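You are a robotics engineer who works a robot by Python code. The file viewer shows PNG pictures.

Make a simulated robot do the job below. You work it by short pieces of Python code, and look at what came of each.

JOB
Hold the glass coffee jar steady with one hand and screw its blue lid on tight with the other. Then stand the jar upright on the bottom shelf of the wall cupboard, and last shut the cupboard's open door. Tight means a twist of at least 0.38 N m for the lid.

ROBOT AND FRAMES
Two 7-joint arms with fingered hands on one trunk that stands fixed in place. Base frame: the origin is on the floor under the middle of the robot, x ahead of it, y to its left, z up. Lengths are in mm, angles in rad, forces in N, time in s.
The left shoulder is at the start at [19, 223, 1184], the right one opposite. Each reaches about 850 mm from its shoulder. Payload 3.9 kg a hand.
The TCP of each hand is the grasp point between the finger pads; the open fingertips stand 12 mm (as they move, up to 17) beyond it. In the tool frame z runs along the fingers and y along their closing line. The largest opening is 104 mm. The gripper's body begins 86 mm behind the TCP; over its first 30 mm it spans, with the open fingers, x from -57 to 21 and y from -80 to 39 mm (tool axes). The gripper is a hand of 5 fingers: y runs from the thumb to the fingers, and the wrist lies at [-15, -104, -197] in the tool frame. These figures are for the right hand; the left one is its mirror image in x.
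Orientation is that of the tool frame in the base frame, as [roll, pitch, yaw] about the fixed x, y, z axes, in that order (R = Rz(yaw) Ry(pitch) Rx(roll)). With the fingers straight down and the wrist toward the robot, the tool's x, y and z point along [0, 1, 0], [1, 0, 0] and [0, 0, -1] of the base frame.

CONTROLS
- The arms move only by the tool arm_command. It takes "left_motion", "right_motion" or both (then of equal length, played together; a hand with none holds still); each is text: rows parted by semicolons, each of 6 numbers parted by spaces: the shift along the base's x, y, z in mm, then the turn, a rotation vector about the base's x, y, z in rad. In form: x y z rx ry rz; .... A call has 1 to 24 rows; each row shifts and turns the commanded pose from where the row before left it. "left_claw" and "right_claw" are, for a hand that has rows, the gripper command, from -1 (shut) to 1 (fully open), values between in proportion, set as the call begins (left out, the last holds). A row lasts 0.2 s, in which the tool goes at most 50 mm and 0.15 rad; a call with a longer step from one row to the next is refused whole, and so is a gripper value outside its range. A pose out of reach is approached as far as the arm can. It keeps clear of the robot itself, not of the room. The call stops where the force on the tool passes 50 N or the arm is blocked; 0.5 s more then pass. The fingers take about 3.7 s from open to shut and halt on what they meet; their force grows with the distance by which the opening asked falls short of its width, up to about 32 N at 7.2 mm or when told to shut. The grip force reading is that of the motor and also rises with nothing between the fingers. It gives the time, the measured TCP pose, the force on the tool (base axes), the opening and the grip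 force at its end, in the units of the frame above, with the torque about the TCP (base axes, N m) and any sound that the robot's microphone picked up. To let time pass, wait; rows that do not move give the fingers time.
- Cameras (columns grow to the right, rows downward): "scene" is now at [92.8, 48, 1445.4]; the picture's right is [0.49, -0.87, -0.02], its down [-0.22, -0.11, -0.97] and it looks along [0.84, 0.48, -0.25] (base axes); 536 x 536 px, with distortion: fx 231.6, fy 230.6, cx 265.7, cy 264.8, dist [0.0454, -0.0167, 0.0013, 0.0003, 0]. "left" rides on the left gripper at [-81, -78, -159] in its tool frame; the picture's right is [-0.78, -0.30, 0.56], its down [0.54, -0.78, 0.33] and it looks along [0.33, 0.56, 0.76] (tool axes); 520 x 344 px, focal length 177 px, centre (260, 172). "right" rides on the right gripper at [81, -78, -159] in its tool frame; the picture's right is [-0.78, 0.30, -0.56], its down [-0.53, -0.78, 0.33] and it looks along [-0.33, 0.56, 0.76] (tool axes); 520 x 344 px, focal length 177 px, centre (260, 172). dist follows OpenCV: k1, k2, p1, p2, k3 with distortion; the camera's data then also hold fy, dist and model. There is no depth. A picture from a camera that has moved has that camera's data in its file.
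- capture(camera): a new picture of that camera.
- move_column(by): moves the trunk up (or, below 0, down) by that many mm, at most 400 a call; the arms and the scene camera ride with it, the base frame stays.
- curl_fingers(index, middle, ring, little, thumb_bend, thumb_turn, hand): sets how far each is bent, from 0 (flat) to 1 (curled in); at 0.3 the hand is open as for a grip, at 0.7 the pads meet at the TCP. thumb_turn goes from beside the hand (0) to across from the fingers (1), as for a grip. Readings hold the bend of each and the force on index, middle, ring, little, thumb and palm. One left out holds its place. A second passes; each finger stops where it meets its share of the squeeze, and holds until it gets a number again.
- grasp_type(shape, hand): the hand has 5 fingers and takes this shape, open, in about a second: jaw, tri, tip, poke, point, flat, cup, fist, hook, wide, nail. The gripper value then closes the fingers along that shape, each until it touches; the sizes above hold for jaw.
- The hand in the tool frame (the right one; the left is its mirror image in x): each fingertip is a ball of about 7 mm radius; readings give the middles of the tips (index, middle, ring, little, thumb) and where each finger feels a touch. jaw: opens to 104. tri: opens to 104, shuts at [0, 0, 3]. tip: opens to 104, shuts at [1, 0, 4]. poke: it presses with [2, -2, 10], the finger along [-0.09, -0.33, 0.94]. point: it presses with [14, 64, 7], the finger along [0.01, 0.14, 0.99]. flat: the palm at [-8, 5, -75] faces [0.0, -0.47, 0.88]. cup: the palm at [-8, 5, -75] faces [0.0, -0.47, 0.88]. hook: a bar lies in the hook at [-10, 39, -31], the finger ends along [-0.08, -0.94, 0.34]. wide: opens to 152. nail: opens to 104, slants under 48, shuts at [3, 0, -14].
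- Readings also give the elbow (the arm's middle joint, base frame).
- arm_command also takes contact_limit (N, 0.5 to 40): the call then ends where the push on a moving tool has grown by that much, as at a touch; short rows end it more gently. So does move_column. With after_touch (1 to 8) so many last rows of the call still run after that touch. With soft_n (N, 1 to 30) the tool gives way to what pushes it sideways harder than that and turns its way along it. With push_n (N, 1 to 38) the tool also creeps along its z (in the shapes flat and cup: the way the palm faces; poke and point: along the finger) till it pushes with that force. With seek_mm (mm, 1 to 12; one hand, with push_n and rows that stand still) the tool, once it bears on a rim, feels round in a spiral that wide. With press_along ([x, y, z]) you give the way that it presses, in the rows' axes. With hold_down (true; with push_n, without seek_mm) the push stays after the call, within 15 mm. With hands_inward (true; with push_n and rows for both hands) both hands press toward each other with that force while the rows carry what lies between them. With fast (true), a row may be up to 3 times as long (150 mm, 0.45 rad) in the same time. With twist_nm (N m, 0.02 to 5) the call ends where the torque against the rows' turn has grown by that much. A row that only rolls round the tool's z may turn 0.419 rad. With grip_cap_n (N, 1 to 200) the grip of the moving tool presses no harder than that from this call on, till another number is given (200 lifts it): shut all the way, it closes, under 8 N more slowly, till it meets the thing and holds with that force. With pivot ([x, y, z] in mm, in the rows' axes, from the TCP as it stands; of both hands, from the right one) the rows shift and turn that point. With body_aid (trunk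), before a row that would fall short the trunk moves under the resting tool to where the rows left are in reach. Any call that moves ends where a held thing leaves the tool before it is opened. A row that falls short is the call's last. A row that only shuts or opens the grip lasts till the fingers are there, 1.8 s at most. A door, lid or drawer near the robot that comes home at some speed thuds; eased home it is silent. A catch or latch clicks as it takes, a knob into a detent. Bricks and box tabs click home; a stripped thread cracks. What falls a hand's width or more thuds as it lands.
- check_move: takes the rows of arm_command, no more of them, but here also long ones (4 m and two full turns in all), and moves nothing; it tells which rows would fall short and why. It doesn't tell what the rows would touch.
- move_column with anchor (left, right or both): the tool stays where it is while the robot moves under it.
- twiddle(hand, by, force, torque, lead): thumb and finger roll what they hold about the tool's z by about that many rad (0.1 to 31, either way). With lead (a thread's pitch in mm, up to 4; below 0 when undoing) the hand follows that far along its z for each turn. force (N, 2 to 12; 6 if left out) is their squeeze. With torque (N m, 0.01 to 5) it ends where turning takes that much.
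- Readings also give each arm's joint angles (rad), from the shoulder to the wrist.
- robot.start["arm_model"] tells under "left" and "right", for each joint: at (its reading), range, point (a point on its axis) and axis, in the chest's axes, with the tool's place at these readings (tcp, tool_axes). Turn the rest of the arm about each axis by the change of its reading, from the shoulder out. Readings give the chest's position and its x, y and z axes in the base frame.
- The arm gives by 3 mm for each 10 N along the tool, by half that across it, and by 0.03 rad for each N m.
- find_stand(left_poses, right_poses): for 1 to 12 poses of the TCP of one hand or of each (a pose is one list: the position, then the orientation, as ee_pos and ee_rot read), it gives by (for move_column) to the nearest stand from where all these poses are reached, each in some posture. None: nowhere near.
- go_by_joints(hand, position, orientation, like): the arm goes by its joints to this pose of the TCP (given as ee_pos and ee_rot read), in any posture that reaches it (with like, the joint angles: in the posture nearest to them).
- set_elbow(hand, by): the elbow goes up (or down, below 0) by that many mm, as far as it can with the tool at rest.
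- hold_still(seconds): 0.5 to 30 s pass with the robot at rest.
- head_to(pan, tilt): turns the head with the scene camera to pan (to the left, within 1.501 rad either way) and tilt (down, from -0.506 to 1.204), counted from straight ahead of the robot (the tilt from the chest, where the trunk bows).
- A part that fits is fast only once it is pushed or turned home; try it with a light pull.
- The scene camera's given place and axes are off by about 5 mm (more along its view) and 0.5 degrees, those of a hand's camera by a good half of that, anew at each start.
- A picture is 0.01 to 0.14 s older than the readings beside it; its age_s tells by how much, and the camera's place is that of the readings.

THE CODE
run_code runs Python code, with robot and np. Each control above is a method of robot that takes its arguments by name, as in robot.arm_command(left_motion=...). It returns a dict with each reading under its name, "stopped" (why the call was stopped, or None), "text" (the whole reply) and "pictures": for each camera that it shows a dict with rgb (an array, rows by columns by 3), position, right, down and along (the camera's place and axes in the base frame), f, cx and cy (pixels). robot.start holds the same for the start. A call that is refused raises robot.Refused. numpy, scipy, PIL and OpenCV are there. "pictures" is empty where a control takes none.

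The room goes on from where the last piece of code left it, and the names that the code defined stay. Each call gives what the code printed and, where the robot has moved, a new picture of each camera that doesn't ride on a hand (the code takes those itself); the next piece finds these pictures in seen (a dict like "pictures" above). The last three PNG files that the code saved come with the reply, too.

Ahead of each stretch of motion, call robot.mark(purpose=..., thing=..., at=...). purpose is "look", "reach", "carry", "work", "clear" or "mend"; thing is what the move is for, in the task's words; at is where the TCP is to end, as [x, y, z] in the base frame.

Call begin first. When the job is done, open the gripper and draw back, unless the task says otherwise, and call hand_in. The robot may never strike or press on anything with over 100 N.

Request:
begin()

```text
The code runs in /workdir/runs/start0.
time: 0.0
left_ee_pos: [478.8, 223.4, 1385.8]
left_ee_rot: [-3.139, 0.003, 1.573]
left_contact_force: [-0.4, 0.2, 0.4]
left_moment: [-0.01, 0.01, 0.01]
left_width: 103.8
left_gripper_force: 0.2
left_shape: jaw
left_bend: [0.3, 0.3, 0.3, 0.3, 0.3, 0.97]
left_finger forces: [0.0, 0.0, 0.0, 0.1, 0.0, 0.1]
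left_fingertips: [[-5.7, 58.0, 2.8], [10.9, 58.7, 5.0], [28.1, 59.4, 0.3], [43.0, 57.2, -19.5], [0.0, -59.0, 1.8]]
left_joint angles: [2.262, 0.6, -1.236, 1.248, 1.471, -1.901, 0.635]
left_elbow: [237.0, 391.5, 1362.1]
right_ee_pos: [359.8, -136.9, 1385.6]
right_ee_rot: [3.14, -0.003, 1.572]
right_contact_force: [-0.8, -1.1, 0.0]
right_moment: [0.03, -0.01, -0.02]
right_width: 103.6
right_gripper_force: 0.1
right_shape: jaw
right_bend: [0.3, 0.3, 0.3, 0.3, 0.3, 0.97]
right_finger forces: [0.0, 0.1, 0.0, 0.0, 0.0, 0.1]
right_fingertips: [[5.9, 57.7, 3.3], [-10.6, 58.9, 3.8], [-28.0, 58.6, 0.2], [-43.3, 57.5, -18.3], [-0.1, -59.0, 2.1]]
right_joint angles: [2.567, 0.602, -1.463, 1.597, -1.292, 1.845, -2.093]
right_elbow: [174.4, -391.8, 1418.5]
trunk travel left (down, up): [-299.0, 92.0]
chest position: [-19.3, -0.4, 1185.0]
chest axes: [[0.9995, 0.0, -0.0328], [0.0, 1.0, -0.0003], [0.0328, 0.0003, 0.9995]]
head pan, tilt: [0.515, 0.218]
at 0 s; pictures: scene
```

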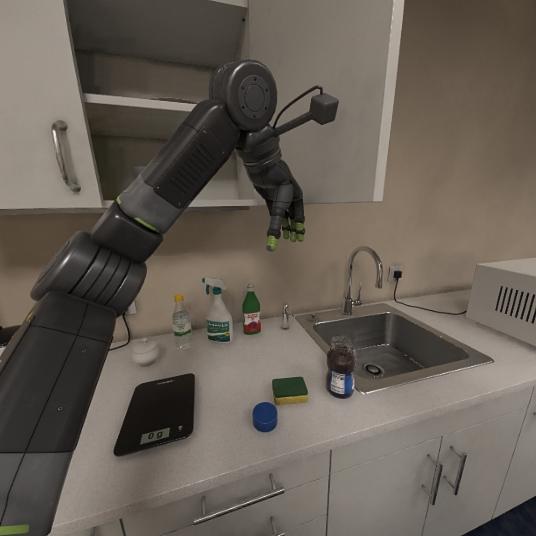

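```python
import pickle, json
from PIL import Image
print(robot.start.keys())
print(robot.start['arm_model'])
p=robot.start['pictures']
for k,v in p.items():
    print(k,{a:b for a,b in v.items() if a!='rgb'})
def save(pic,name,scale=2,box=None):
    im=Image.fromarray(np.asarray(pic['rgb']).astype('uint8'))
    if box: im=im.crop(box)
    im=im.resize((int(im.width*scale),int(im.height*scale)),Image.BICUBIC)
    im.save(name)
S0=p['scene']
save(S0,'s0.png',2.5)
L0=robot.capture(camera='left');print(L0['text'])
L0=L0['pictures']['left'];save(L0,'l0.png',2.5)
R0=robot.capture(camera='right')['pictures']['right'];save(R0,'r0.png',2.5)
for v in (L0,R0): print({a:b for a,b in v.items() if a!='rgb'})
```

```text
dict_keys(['stopped', 'text', 'time', 'left_ee_pos', 'left_ee_rot', 'left_contact_force', 'left_moment', 'left_width', 'left_gripper_force', 'left_shape', 'left_bend', 'left_finger forces', 'left_fingertips', 'left_joint angles', 'left_elbow', 'right_ee_pos', 'right_ee_rot', 'right_contact_force', 'right_moment', 'right_width', 'right_gripper_force', 'right_shape', 'right_bend', 'right_finger forces', 'right_fingertips', 'right_joint angles', 'right_elbow', 'trunk travel left (down, up)', 'chest position', 'chest axes', 'head pan, tilt', 'pictures', 'arm_model'])
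{'left': {'at': [2.26247, 0.59987, -1.23499, 1.24843, 1.47044, -1.90014, 0.636], 'range': [[-1.15192, 2.96706], [-0.40143, 2.56563], [-2.56563, 2.56563], [0.03491, 2.51327], [-2.86234, 2.86234], [-2.00713, 2.00713], [-3.00197, 3.00197]], 'point': [[39.1, 153.2, 0.6], [39.1, 222.8, 0.7], [101.5, 278.2, 52.5], [251.2, 392.1, 185.2], [299.8, 353.5, 262.1], [380.2, 238.2, 412.2], [414.7, 238.2, 369.4]], 'axis': [[0.0, -1.0, -0.0003], [-0.6385, -0.0002, 0.7697], [-0.6353, -0.5644, -0.5271], [0.746, -0.2718, -0.608], [-0.3908, 0.5605, -0.7301], [-0.4618, -0.8056, -0.3712], [-0.627, 0.0005, 0.779]], 'slides': [False, False, False, False, False, False, False], 'tcp': [490.9, 223.0, 218.5], 'tool_axes': [[-0.0011, 1.0, -0.0016], [0.9995, 0.0012, 0.0319], [0.0319, -0.0015, -0.9995]]}, 'right': {'at': [2.5679, 0.60284, -1.46276, 1.59663, -1.29154, 1.84569, -2.09335], 'range': [[-1.15192, 2.96706], [-0.40143, 2.56563], [-2.56563, 2.56563], [0.03491, 2.51327], [-2.86234, 2.86234], [-2.00713, 2.00713], [-3.00197, 3.00197]], 'point': [[39.1, -153.8, 0.6], [39.1, -223.3, 0.5], [83.0, -279.1, 68.6], [189.7, -392.8, 237.9], [218.4, -323.1, 301.8], [260.2, -151.7, 407.5], [294.8, -151.7, 364.8]], 'axis': [[0.0, -1.0, -0.0003], [0.8403, 0.0001, -0.5421], [0.4465, -0.5671, 0.6921], [-0.8686, -0.0889, 0.4875], [0.2034, 0.8331, 0.5143], [-0.6739, 0.5002, -0.5438], [0.6284, 0.001, -0.7779]], 'slides': [False, False, False, False, False, False, False], 'tcp': [371.3, -136.5, 214.0], 'tool_axes': [[0.0004, 1.0, 0.0016], [0.9994, -0.0004, 0.0338], [0.0338, 0.0016, -0.9994]]}}
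scene {'position': array([  92.8,   48. , 1445.4]), 'right': array([ 0.4927, -0.87  , -0.016 ]), 'down': array([-0.221 , -0.1074, -0.9694]), 'along': array([ 0.8417,  0.4811, -0.2452]), 'f': 231.6, 'cx': 265.7, 'cy': 264.8, 'fy': 230.6, 'dist': array([ 0.0454, -0.0167,  0.0013,  0.0003,  0.    ]), 'model': 'radial', 'age_s': 0.047}
right {'position': array([ 280.4,  -55.5, 1546.1]), 'right': array([ 0.2953, -0.7766,  0.5564]), 'down': array([-0.7778, -0.5336, -0.3322]), 'along': array([ 0.5549, -0.3346, -0.7617]), 'f': 177.3, 'cx': 260.0, 'cy': 172.0, 'age_s': 0.035}
left {'position': array([ 402.5,  144. , 1545.1]), 'right': array([-0.2957, -0.7772, -0.5554]), 'down': array([-0.7779,  0.5334, -0.3322]), 'along': array([ 0.5544,  0.3339, -0.7623]), 'f': 177.3, 'cx': 260.0, 'cy': 172.0, 'age_s': 0.028}
taken
{'position': array([ 402.5,  144. , 1545.1]), 'right': array([-0.2957, -0.7772, -0.5554]), 'down': array([-0.7779,  0.5334, -0.3322]), 'along': array([ 0.5544,  0.3339, -0.7623]), 'f': 177.3, 'cx': 260.0, 'cy': 172.0, 'age_s': 0.028}
{'position': array([ 280.4,  -55.5, 1546.1]), 'right': array([ 0.2953, -0.7766,  0.5564]), 'down': array([-0.7778, -0.5336, -0.3322]), 'along': array([ 0.5549, -0.3346, -0.7617]), 'f': 177.3, 'cx': 260.0, 'cy': 172.0, 'age_s': 0.035}
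at 0 s; pictures: s0.png, l0.png, r0.png
```

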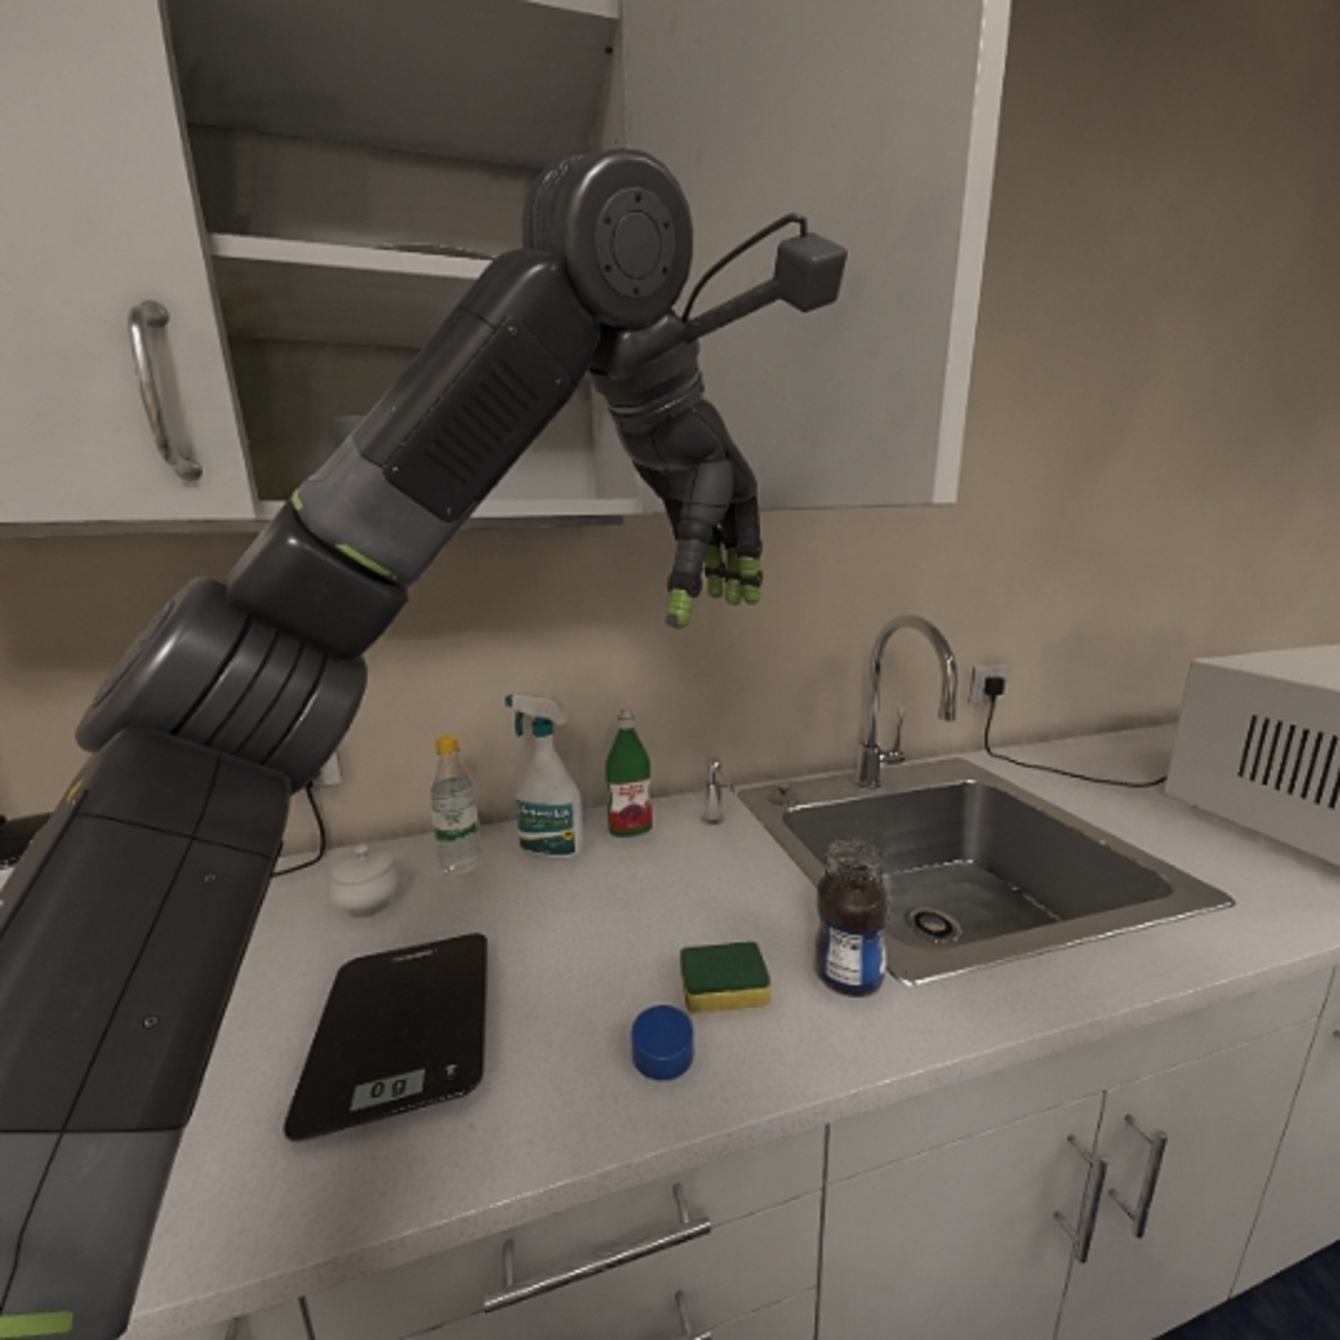

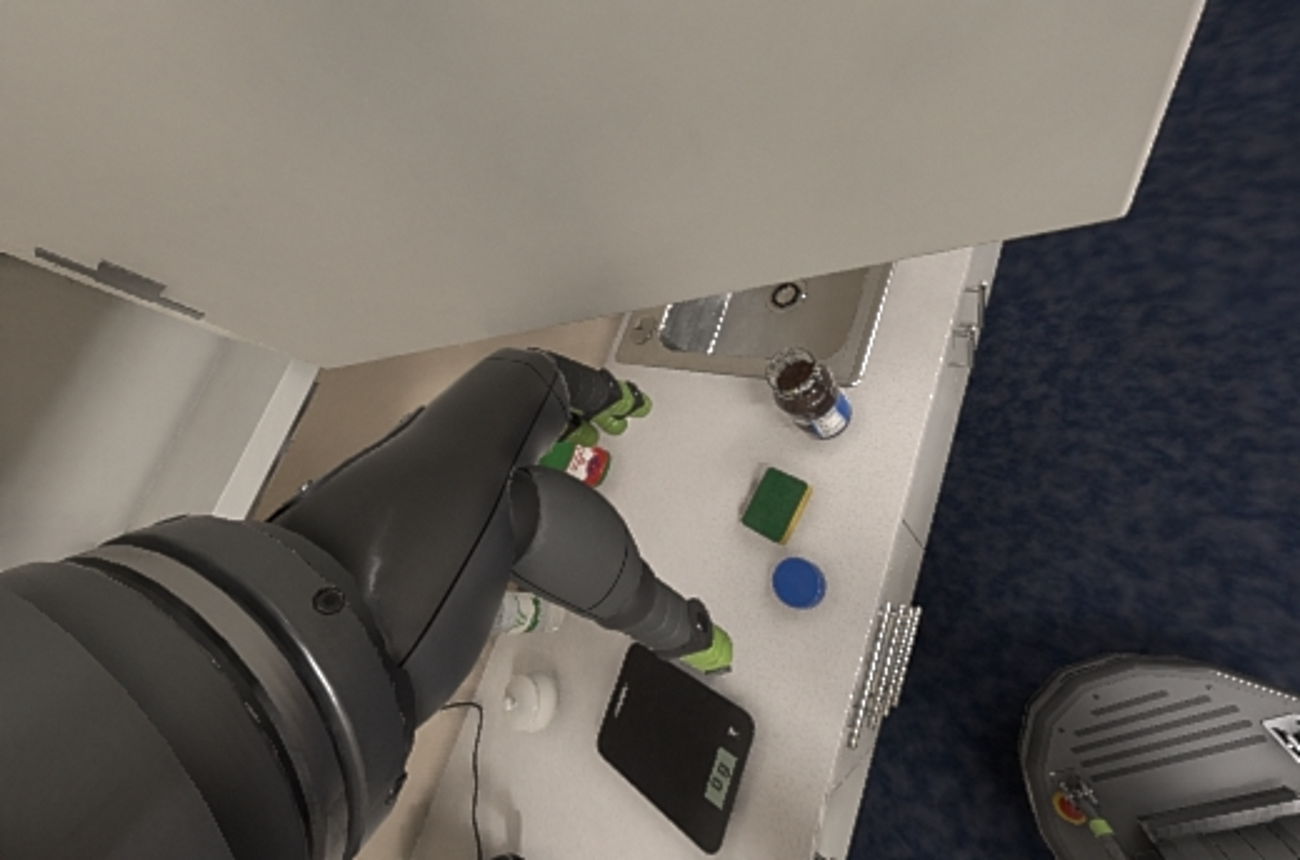

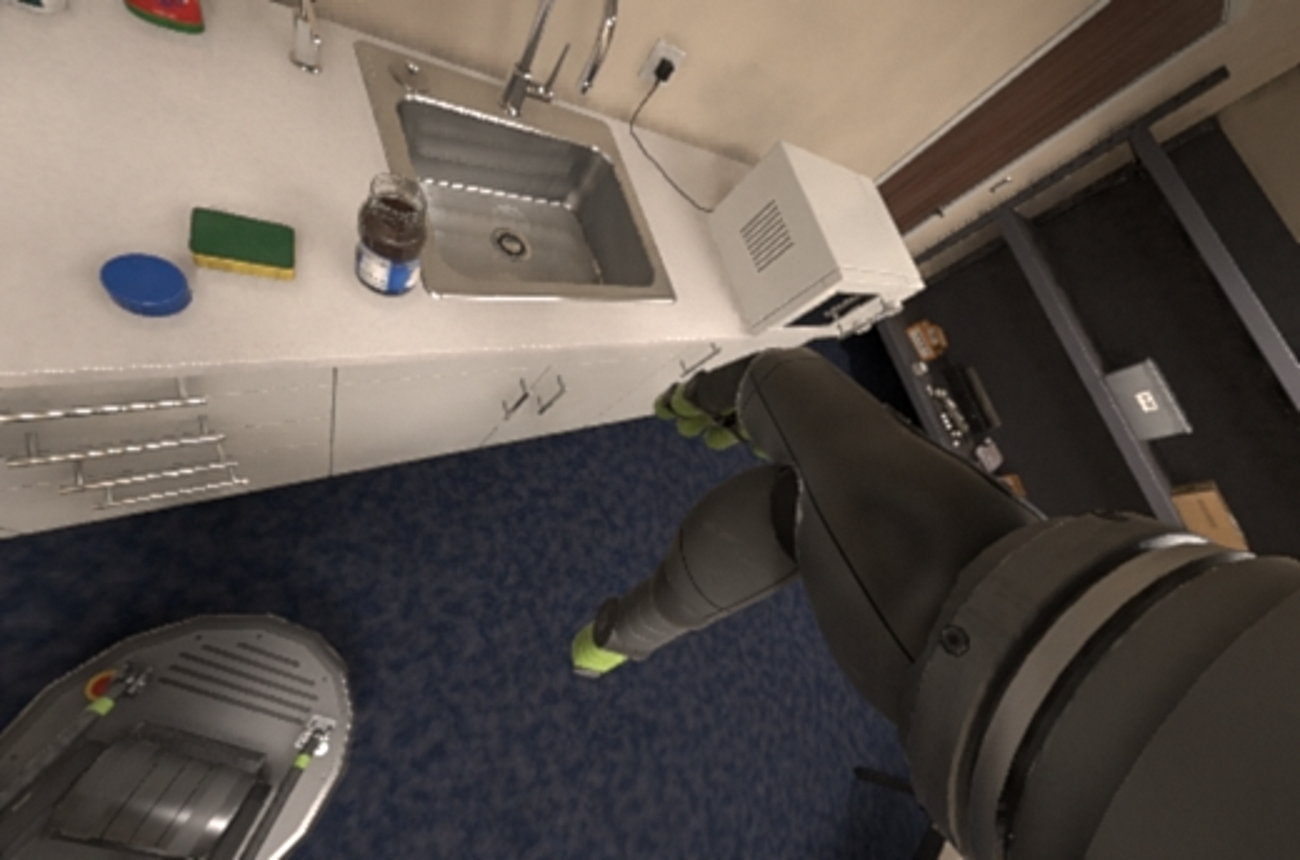

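```python
import cv2
from scipy.spatial.transform import Rotation as Rot
np.set_printoptions(precision=3,suppress=True,linewidth=160)
def ray(pic,u,v):
    fx=pic['f'];fy=pic.get('fy',fx)
    K=np.array([[fx,0,pic['cx']],[0,fy,pic['cy']],[0,0,1]])
    d=np.array(pic.get('dist',np.zeros(5)),float)
    x,y=cv2.undistortPoints(np.array([[[u,v]]],float),K,d).ravel()
    r=x*np.array(pic['right'])+y*np.array(pic['down'])+np.array(pic['along'])
    return np.array(pic['position'],float),r/np.linalg.norm(r)
def proj(pic,P):
    P=np.atleast_2d(np.array(P,float))-pic['position']
    c=np.stack([P@pic['right'],P@pic['down'],P@pic['along']],1)
    fx=pic['f'];fy=pic.get('fy',fx)
    K=np.array([[fx,0,pic['cx']],[0,fy,pic['cy']],[0,0,1]])
    d=np.array(pic.get('dist',np.zeros(5)),float)
    return cv2.projectPoints(c.reshape(-1,1,3),np.zeros(3),np.zeros(3),K,d)[0].reshape(-1,2)
def tri(*obs):
    A=np.zeros((3,3));b=np.zeros(3);rs=[]
    for pic,u,v in obs:
        o,r=ray(pic,u,v);M=np.eye(3)-np.outer(r,r);A+=M;b+=M@o;rs.append((o,M))
    P=np.linalg.solve(A,b)
    return P,[round(float(np.linalg.norm(M@(P-o))),1) for o,M in rs]
def onz(pic,u,v,z):
    o,r=ray(pic,u,v);return o+r*(z-o[2])/r[2]
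def onx(pic,u,v,x):
    o,r=ray(pic,u,v);return o+r*(x-o[0])/r[0]
def ony(pic,u,v,y):
    o,r=ray(pic,u,v);return o+r*(y-o[1])/r[1]
def q(pic,u,v,s=2.5,box=(0,0)): return (pic,(u+.5)/s-.5+box[0],(v+.5)/s-.5+box[1])
print('lid top',tri(q(S0,662,1030),q(L0,797,581),q(R0,143,277)))
print('sink corner',tri(q(S0,912,985),q(L0,857,386),q(R0,435,297)))
print('sink corner2',tri(q(S0,1236,904),q(R0,675,301)))
print('sink corner3',tri(q(S0,733,787),q(R0,355,41),q(L0,612,361)))
print('jar top',tri(q(S0,853,852),q(L0,791,370),q(R0,396,190)))
print('door tip bottom',tri(q(S0,934,503),q(L0,1126,216)))
print('door hinge bottom',tri(q(S0,640,513),q(L0,319,368)))
save(S0,'a.png',8,(230,320,380,445))
save(L0,'b.png',8,(270,120,380,260))
save(R0,'c.png',7,(20,50,200,150))
```

```text
lid top (array([512.045, 295.434, 936.496]), [2.5, 3.3, 0.8])
sink corner (array([722.859,  87.838, 909.635]), [2.7, 3.8, 3.8])
sink corner2 (array([1062.957, -268.263,  926.581]), [3.6, 3.6])
sink corner3 (array([1068.009,  446.273,  917.701]), [11.5, 11.0, 1.1])
jar top (array([ 700.496,  154.131, 1076.265]), [2.9, 2.3, 0.9])
door tip bottom (array([ 451.56 ,   83.371, 1449.602]), [0.1, 0.1])
door hinge bottom (array([ 689.249,  417.74 , 1448.947]), [1.7, 1.7])
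at 0 s; pictures: a.png, b.png, c.png
```

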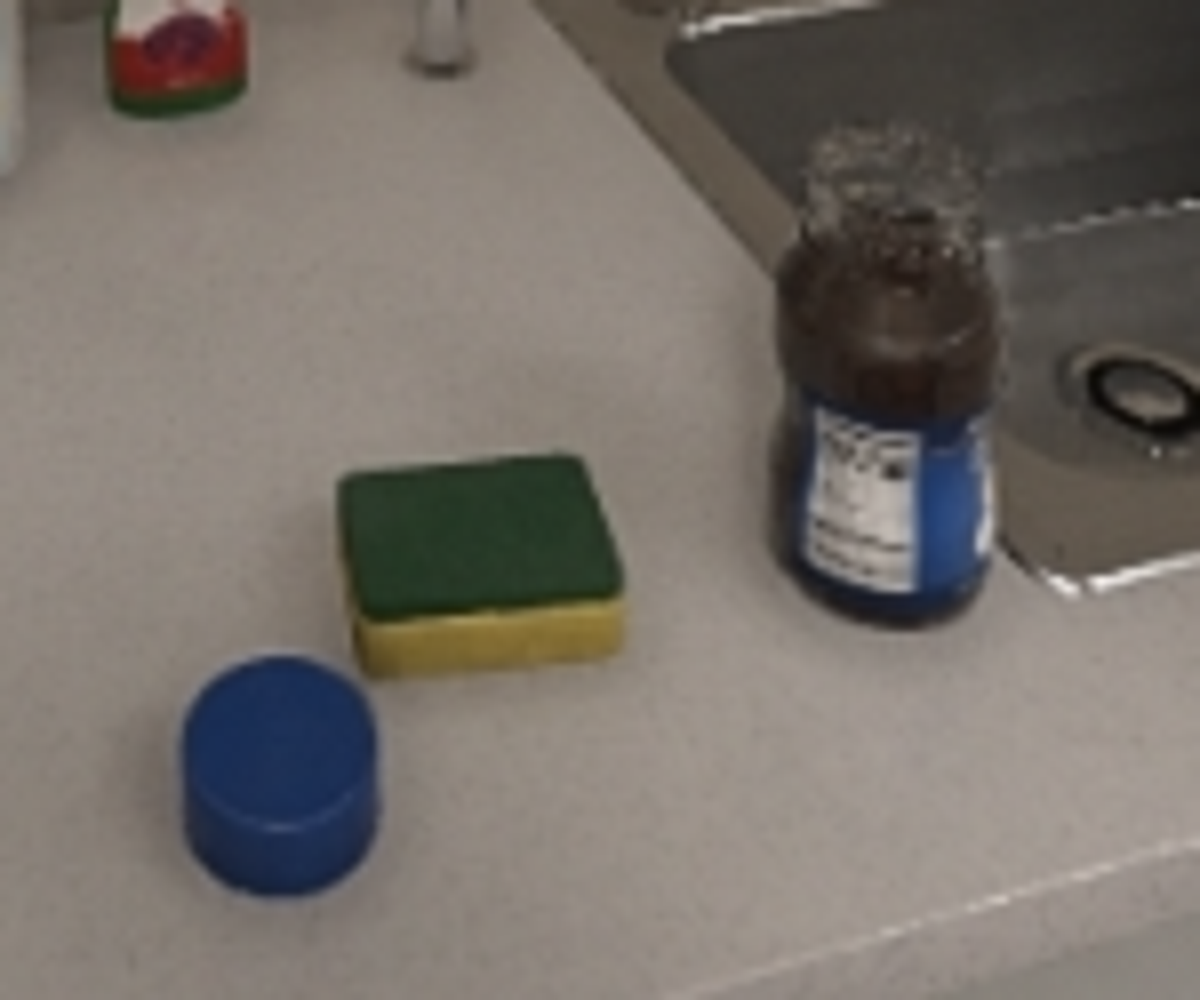

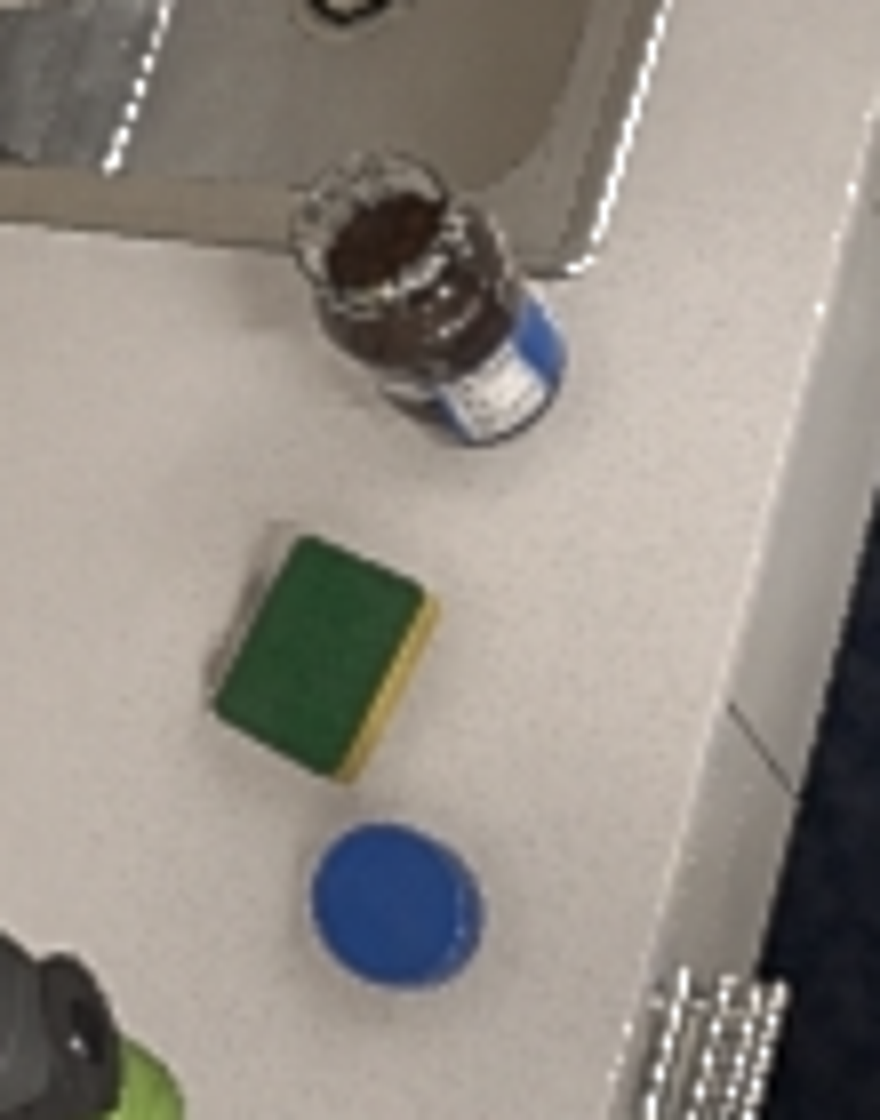

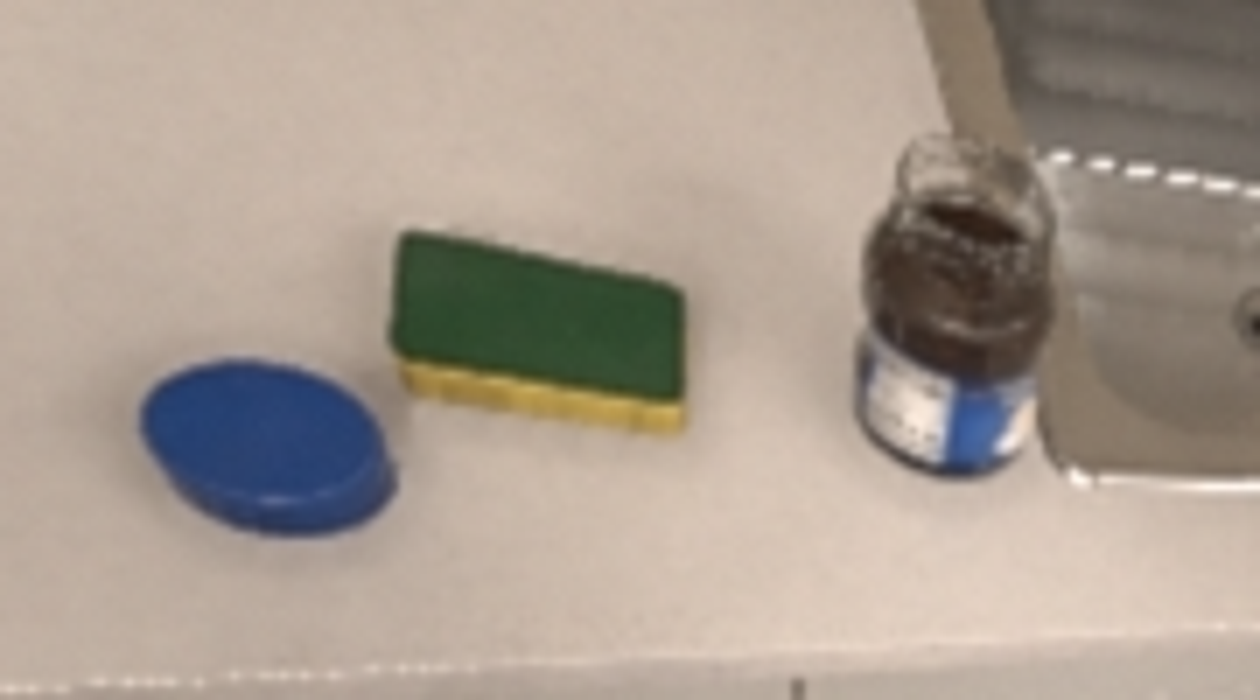

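```python
from scipy.optimize import least_squares
AM=robot.start['arm_model']
ST=robot.start
def chest(st): return np.array(st['chest position'],float),np.array(st['chest axes'],float).T
def fk(h,qq,ch=None):
    m=AM[h];R=np.eye(3);t=np.zeros(3);pts=[]
    for i in range(7):
        p=np.array(m['point'][i]);a=np.array(m['axis'][i]);a=a/np.linalg.norm(a)
        pts.append(R@p+t)
        Ri=Rot.from_rotvec(a*(qq[i]-m['at'][i])).as_matrix()
        t=R@(p-Ri@p)+t;R=R@Ri
    P=R@np.array(m['tcp'])+t;T=R@np.array(m['tool_axes']).T
    c,C=ch if ch is not None else chest(ST)
    return c+C@P,C@T,np.array([c+C@x for x in pts])
for h in('left','right'):
    P,T,pts=fk(h,ST[h+'_joint angles']);print(P,Rot.from_matrix(T).as_euler('xyz'),'\n',pts)
def eul(R): return list(Rot.from_matrix(R).as_euler('xyz'))
def Rdown(yaw):
    y=np.array([np.cos(yaw),np.sin(yaw),0]);z=np.array([0,0,-1.]);return np.stack([np.cross(y,z),y,z],1)
def Rside(h,yaw,pitch=0):
    z=np.array([np.cos(yaw)*np.cos(pitch),np.sin(yaw)*np.cos(pitch),-np.sin(pitch)])
    y=np.array([-np.sin(yaw),np.cos(yaw),0])*(1 if h=='left' else -1)
    return np.stack([np.cross(y,z),y,z],1)
d=np.radians
for X in (700,750,800,850,900):
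    r=robot.find_stand(right_poses=[[X,-223,1065]+eul(Rdown(0))]);print(X,r['text'])
r=robot.find_stand(right_poses=[[700,154,1065]+eul(Rdown(d(a))) for a in (30,)]);print(r)
for nm,uv in dict(edge1=(250,1275),edge2=(830,1100),edge3=(1330,945),wall1=(400,838),wall2=(690,792),sc1=(290,1135),sc2=(483,1087),sc3=(485,935),sc4=(343,962)).items():
    print(nm,onz(*q(S0,*uv),910))
for uv in ((340,478),(575,455),(623,590),(362,620)): print('sponge',onz(*q(S0,*uv,8,(230,320)),938))
```

```text
[ 478.569  222.963 1386.653] [-3.139  0.001  1.572] 
 [[  19.8    152.8   1184.271]
 [  19.803  222.4   1184.35 ]
 [  83.889  277.826 1234.027]
 [ 237.93   391.787 1361.622]
 [ 289.149  353.235 1436.831]
 [ 374.704  238.016 1584.124]
 [ 407.688  238.049 1540.142]]
[ 359.113 -136.441 1386.344] [ 3.141 -0.001  1.571] 
 [[  19.8   -154.2   1184.363]
 [  19.797 -223.7   1184.284]
 [  65.995 -279.411 1250.924]
 [ 178.402 -392.892 1416.649]
 [ 209.212 -323.087 1479.445]
 [ 254.475 -151.516 1583.433]
 [ 287.645 -151.54  1539.61 ]]
700 by: 0.0
750 by: None
800 by: None
850 by: None
900 by: None
{'stopped': None, 'text': 'by: None', 'by': None, 'pictures': {}}
edge1 [211.536 472.723 910.   ]
edge2 [544.186 136.404 910.   ]
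edge3 [1047.324 -350.814  910.   ]
wall1 [652.485 900.991 910.   ]
wall2 [1034.483  533.772  910.   ]
sc1 [282.886 550.608 910.   ]
sc2 [396.559 431.719 910.   ]
sc3 [547.728 588.391 910.   ]
sc4 [431.59  709.754 910.   ]
sponge [617.958 332.754 938.   ]
sponge [671.497 259.975 938.   ]
sponge [618.335 222.174 938.   ]
sponge [563.321 295.284 938.   ]
at 0 s; pictures: scene
```

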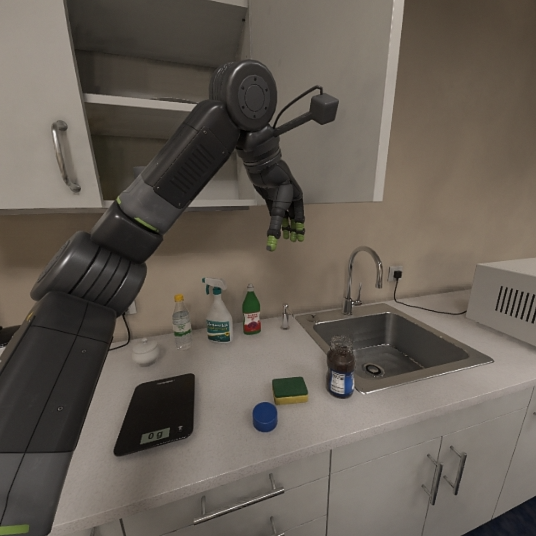

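```python
from scipy.spatial import ConvexHull
from PIL import ImageDraw
def circ(c,r,n=72,ax=(0,0,1)):
    ax=np.array(ax,float);ax/=np.linalg.norm(ax);e1=np.cross([0,1,0],ax);e1/=np.linalg.norm(e1);e2=np.cross(ax,e1)
    t=np.linspace(0,2*np.pi,n,endpoint=False);return np.array(c)+r*(np.outer(np.cos(t),e1)+np.outer(np.sin(t),e2))
def bluecont(pic,box,s=8):
    im=np.asarray(pic['rgb']).astype(np.float32)[box[1]:box[3],box[0]:box[2]]
    g=cv2.resize(im[...,0],None,fx=s,fy=s,interpolation=cv2.INTER_CUBIC)
    lo,hi=np.percentile(g,10),np.percentile(g,60)
    m=(g<(lo+hi)/2).astype(np.uint8)
    c=max(cv2.findContours(m,cv2.RETR_EXTERNAL,cv2.CHAIN_APPROX_NONE)[0],key=len)[:,0,:]
    return (c[::4]+.5)/s-.5+box[:2]
def hulld(P2,pts):
    e=ConvexHull(P2).equations;return (pts@e[:,:2].T+e[:,2]).max(1)
def overlay(pic,name,curves,scale,box=None,col=(255,255,0)):
    im=Image.fromarray(np.asarray(pic['rgb']).astype('uint8'))
    if box is None: box=(0,0,im.width,im.height)
    im=im.crop(box);im=im.resize((int(im.width*scale),int(im.height*scale)),Image.BICUBIC);D=ImageDraw.Draw(im)
    for c in curves:
        for u,v in (proj(pic,c)-box[:2]+.5)*scale-.5: D.ellipse((u-1,v-1,u+1,v+1),fill=col)
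    im.save(name)
C=[(S0,bluecont(S0,(245,395,285,438))),(L0,bluecont(L0,(302,217,337,250))),(R0,bluecont(R0,(32,95,82,134)))]
def res(p):
    out=[]
    for i,(pic,c) in enumerate(C):
        P=np.vstack([circ([p[0],p[1],p[2]],p[3]),circ([p[0],p[1],p[2]-p[4]],p[3])])
        out.append(hulld(proj(pic,P)+p[5+2*i:7+2*i],c))
    out.append(p[5:]*np.array([.3,.3,.7,.7,.7,.7]))
    return np.concatenate(out)
s=least_squares(res,[512,295,938,31,30]+[0]*6);print(s.x,np.std(s.fun))
jc=[circ([698,153,z],r) for z,r in ((912,36),(1030,38),(1076,28))]
overlay(S0,'a.png',jc,10,(310,325,375,405));overlay(L0,'b.png',jc,14,(295,130,350,185));overlay(R0,'c.png',jc,12,(130,60,185,125))
```

```text
[513.887 298.824 927.808  31.306  25.381  -0.355  -1.697   0.181  -0.569  -0.168  -0.109] 0.12549255040993015
at 0 s; pictures: a.png, b.png, c.png
```

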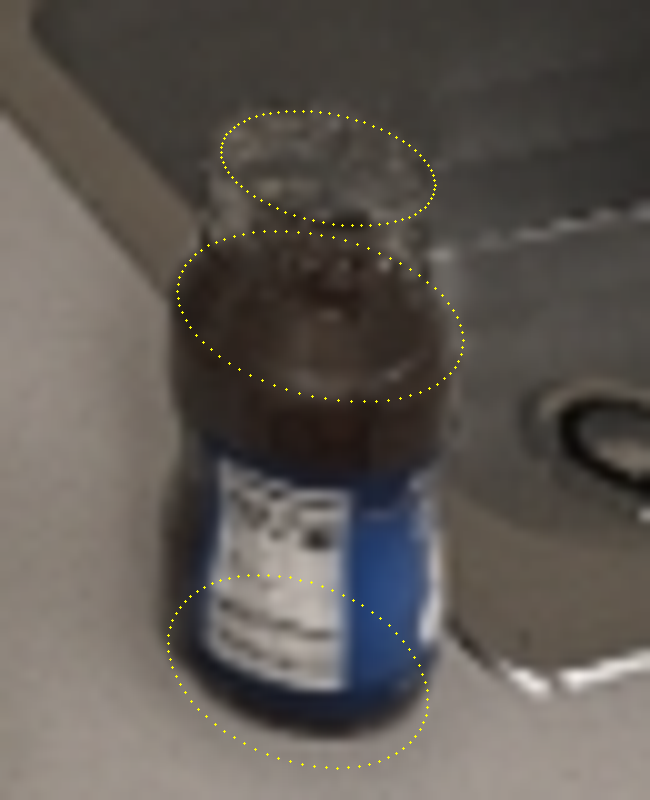

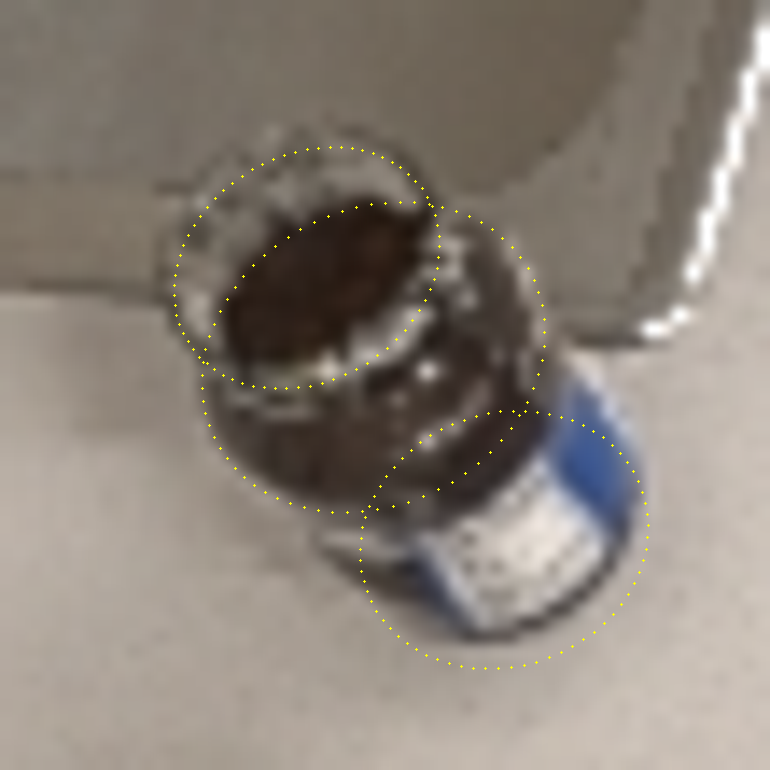

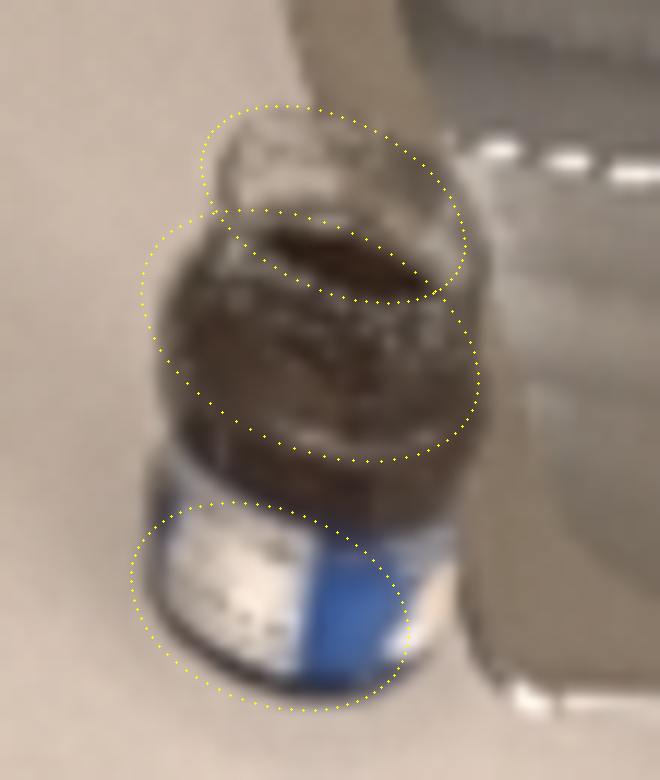

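```python
def ik(h,P,R,q0,ch=None,w=1.0):
    rg=np.array(AM[h]['range']);lo,hi=rg[:,0]+.04,rg[:,1]-.04
    q0=np.clip(np.array(q0,float),lo+1e-4,hi-1e-4)
    def f(x):
        p,T,_=fk(h,x,ch);return np.concatenate([p-P,300*Rot.from_matrix(T@R.T).as_rotvec(),w*(x-q0)])
    s=least_squares(f,q0,bounds=(lo,hi),max_nfev=40)
    return s.x,np.linalg.norm(s.fun[:6])
import time;t0=time.time()
for J in ([490,300],[560,220],[610,175]):
    print(J)
    qq0,e=ik('left',np.array(J+[1065.]),Rdown(0),ST['left_joint angles'])
    for sg in (1,-1):
        qq=qq0
        for a in range(0,181,30):
            qq,e=ik('left',np.array(J+[1065.]),Rdown(d(sg*a)),qq)
            print('  ',sg*a,round(e,1),qq,fk('left',qq)[2][3].round())
            if e>5:break
print(time.time()-t0)
```

```text
[490, 300]
   0 0.0 [ 1.732  1.166 -1.473  1.958  1.234 -1.301  0.828] [ 166.  516. 1205.]
   30 0.0 [ 1.758  1.03  -1.507  1.97   1.078 -1.634  1.407] [ 203.  493. 1214.]
   60 0.0 [ 1.76   0.861 -1.528  1.847  1.099 -1.954  1.882] [ 245.  458. 1221.]
   90 0.0 [ 2.012  0.683 -1.917  1.626  1.448 -1.967  2.375] [ 267.  415. 1284.]
   120 0.0 [ 2.097  0.52  -2.161  1.358  1.815 -1.967  2.728] [ 283.  371. 1313.]
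   150 0.7 [ 2.163  0.346 -2.526  1.092  2.302 -1.912  2.962] [ 293.  323. 1336.]
   180 94.5 [ 1.996  0.39  -2.526  0.72   2.449 -1.967  2.962] [ 310.  336. 1287.]
   0 0.0 [ 1.732  1.166 -1.473  1.958  1.234 -1.301  0.828] [ 166.  516. 1205.]
   -30 0.0 [ 1.662  1.203 -1.397  1.814  1.583 -1.145  0.106] [ 156.  521. 1196.]
   -60 0.0 [ 1.582  1.122 -1.298  1.582  1.921 -1.283 -0.596] [ 179.  509. 1186.]
   -90 0.0 [ 1.565  0.963 -1.253  1.311  2.079 -1.596 -1.147] [ 223.  480. 1183.]
   -120 0.0 [ 1.596  0.778 -1.269  1.057  2.087 -1.933 -1.625] [ 267.  439. 1189.]
   -150 0.0 [ 1.964  0.578 -2.124  0.896  2.48  -1.967 -2.323] [ 289.  387. 1275.]
   -180 1.9 [ 2.099  0.384 -2.526  0.929  2.543 -1.967 -2.917] [ 299.  334. 1317.]
[560, 220]
   0 0.0 [ 1.679  0.839 -1.433  1.715  1.151 -1.343  0.899] [ 253.  453. 1205.]
   30 0.0 [ 1.71   0.703 -1.478  1.679  1.024 -1.656  1.431] [ 281.  419. 1214.]
   60 0.0 [ 1.712  0.537 -1.491  1.499  1.032 -1.951  1.851] [ 310.  373. 1218.]
   90 0.0 [ 1.907  0.358 -1.855  1.208  1.426 -1.967  2.287] [ 321.  319. 1273.]
   120 0.0 [ 1.987  0.137 -2.257  0.826  1.932 -1.967  2.546] [ 327.  252. 1295.]
   150 23.6 [ 2.003  0.087 -2.526  0.698  2.385 -1.967  2.907] [ 328.  239. 1297.]
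   0 0.0 [ 1.679  0.839 -1.433  1.715  1.151 -1.343  0.899] [ 253.  453. 1205.]
   -30 0.0 [ 1.601  0.883 -1.324  1.6    1.451 -1.182  0.204] [ 243.  463. 1189.]
   -60 0.0 [ 1.528  0.804 -1.193  1.356  1.763 -1.31  -0.516] [ 260.  445. 1174.]
   -90 0.0 [ 1.542  0.632 -1.14   1.017  1.918 -1.623 -1.124] [ 295.  401. 1176.]
   -120 0.0 [ 1.637  0.391 -1.221  0.573  1.933 -1.967 -1.733] [ 329.  330. 1202.]
   -150 20.4 [ 1.912  0.212 -2.453  0.497  2.822 -1.967 -2.435] [ 332.  279. 1268.]
[610, 175]
   0 0.0 [ 1.675  0.634 -1.437  1.477  1.127 -1.322  0.868] [ 295.  400. 1207.]
   30 0.0 [ 1.707  0.499 -1.487  1.411  1.    -1.612  1.382] [ 315.  362. 1217.]
   60 0.0 [ 1.713  0.321 -1.503  1.177  0.99  -1.882  1.764] [ 335.  307. 1220.]
   90 0.0 [ 1.808  0.102 -1.764  0.761  1.286 -1.967  2.092] [ 342.  236. 1247.]
   120 19.3 [ 1.864 -0.133 -2.526  0.339  2.121 -1.967  2.317] [ 336.  168. 1252.]
   0 0.0 [ 1.675  0.634 -1.437  1.477  1.127 -1.322  0.868] [ 295.  400. 1207.]
   -30 0.0 [ 1.599  0.673 -1.312  1.37   1.408 -1.184  0.174] [ 288.  411. 1188.]
   -60 0.0 [ 1.544  0.581 -1.166  1.096  1.693 -1.328 -0.565] [ 304.  387. 1175.]
   -90 0.0 [ 1.601  0.359 -1.11   0.612  1.818 -1.656 -1.256] [ 333.  321. 1193.]
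   -120 24.5 [ 1.725  0.117 -1.539  0.127  2.141 -1.93  -1.929] [ 345.  241. 1225.]
0.9845395088195801
at 0 s; pictures: none, as the robot has not moved
```

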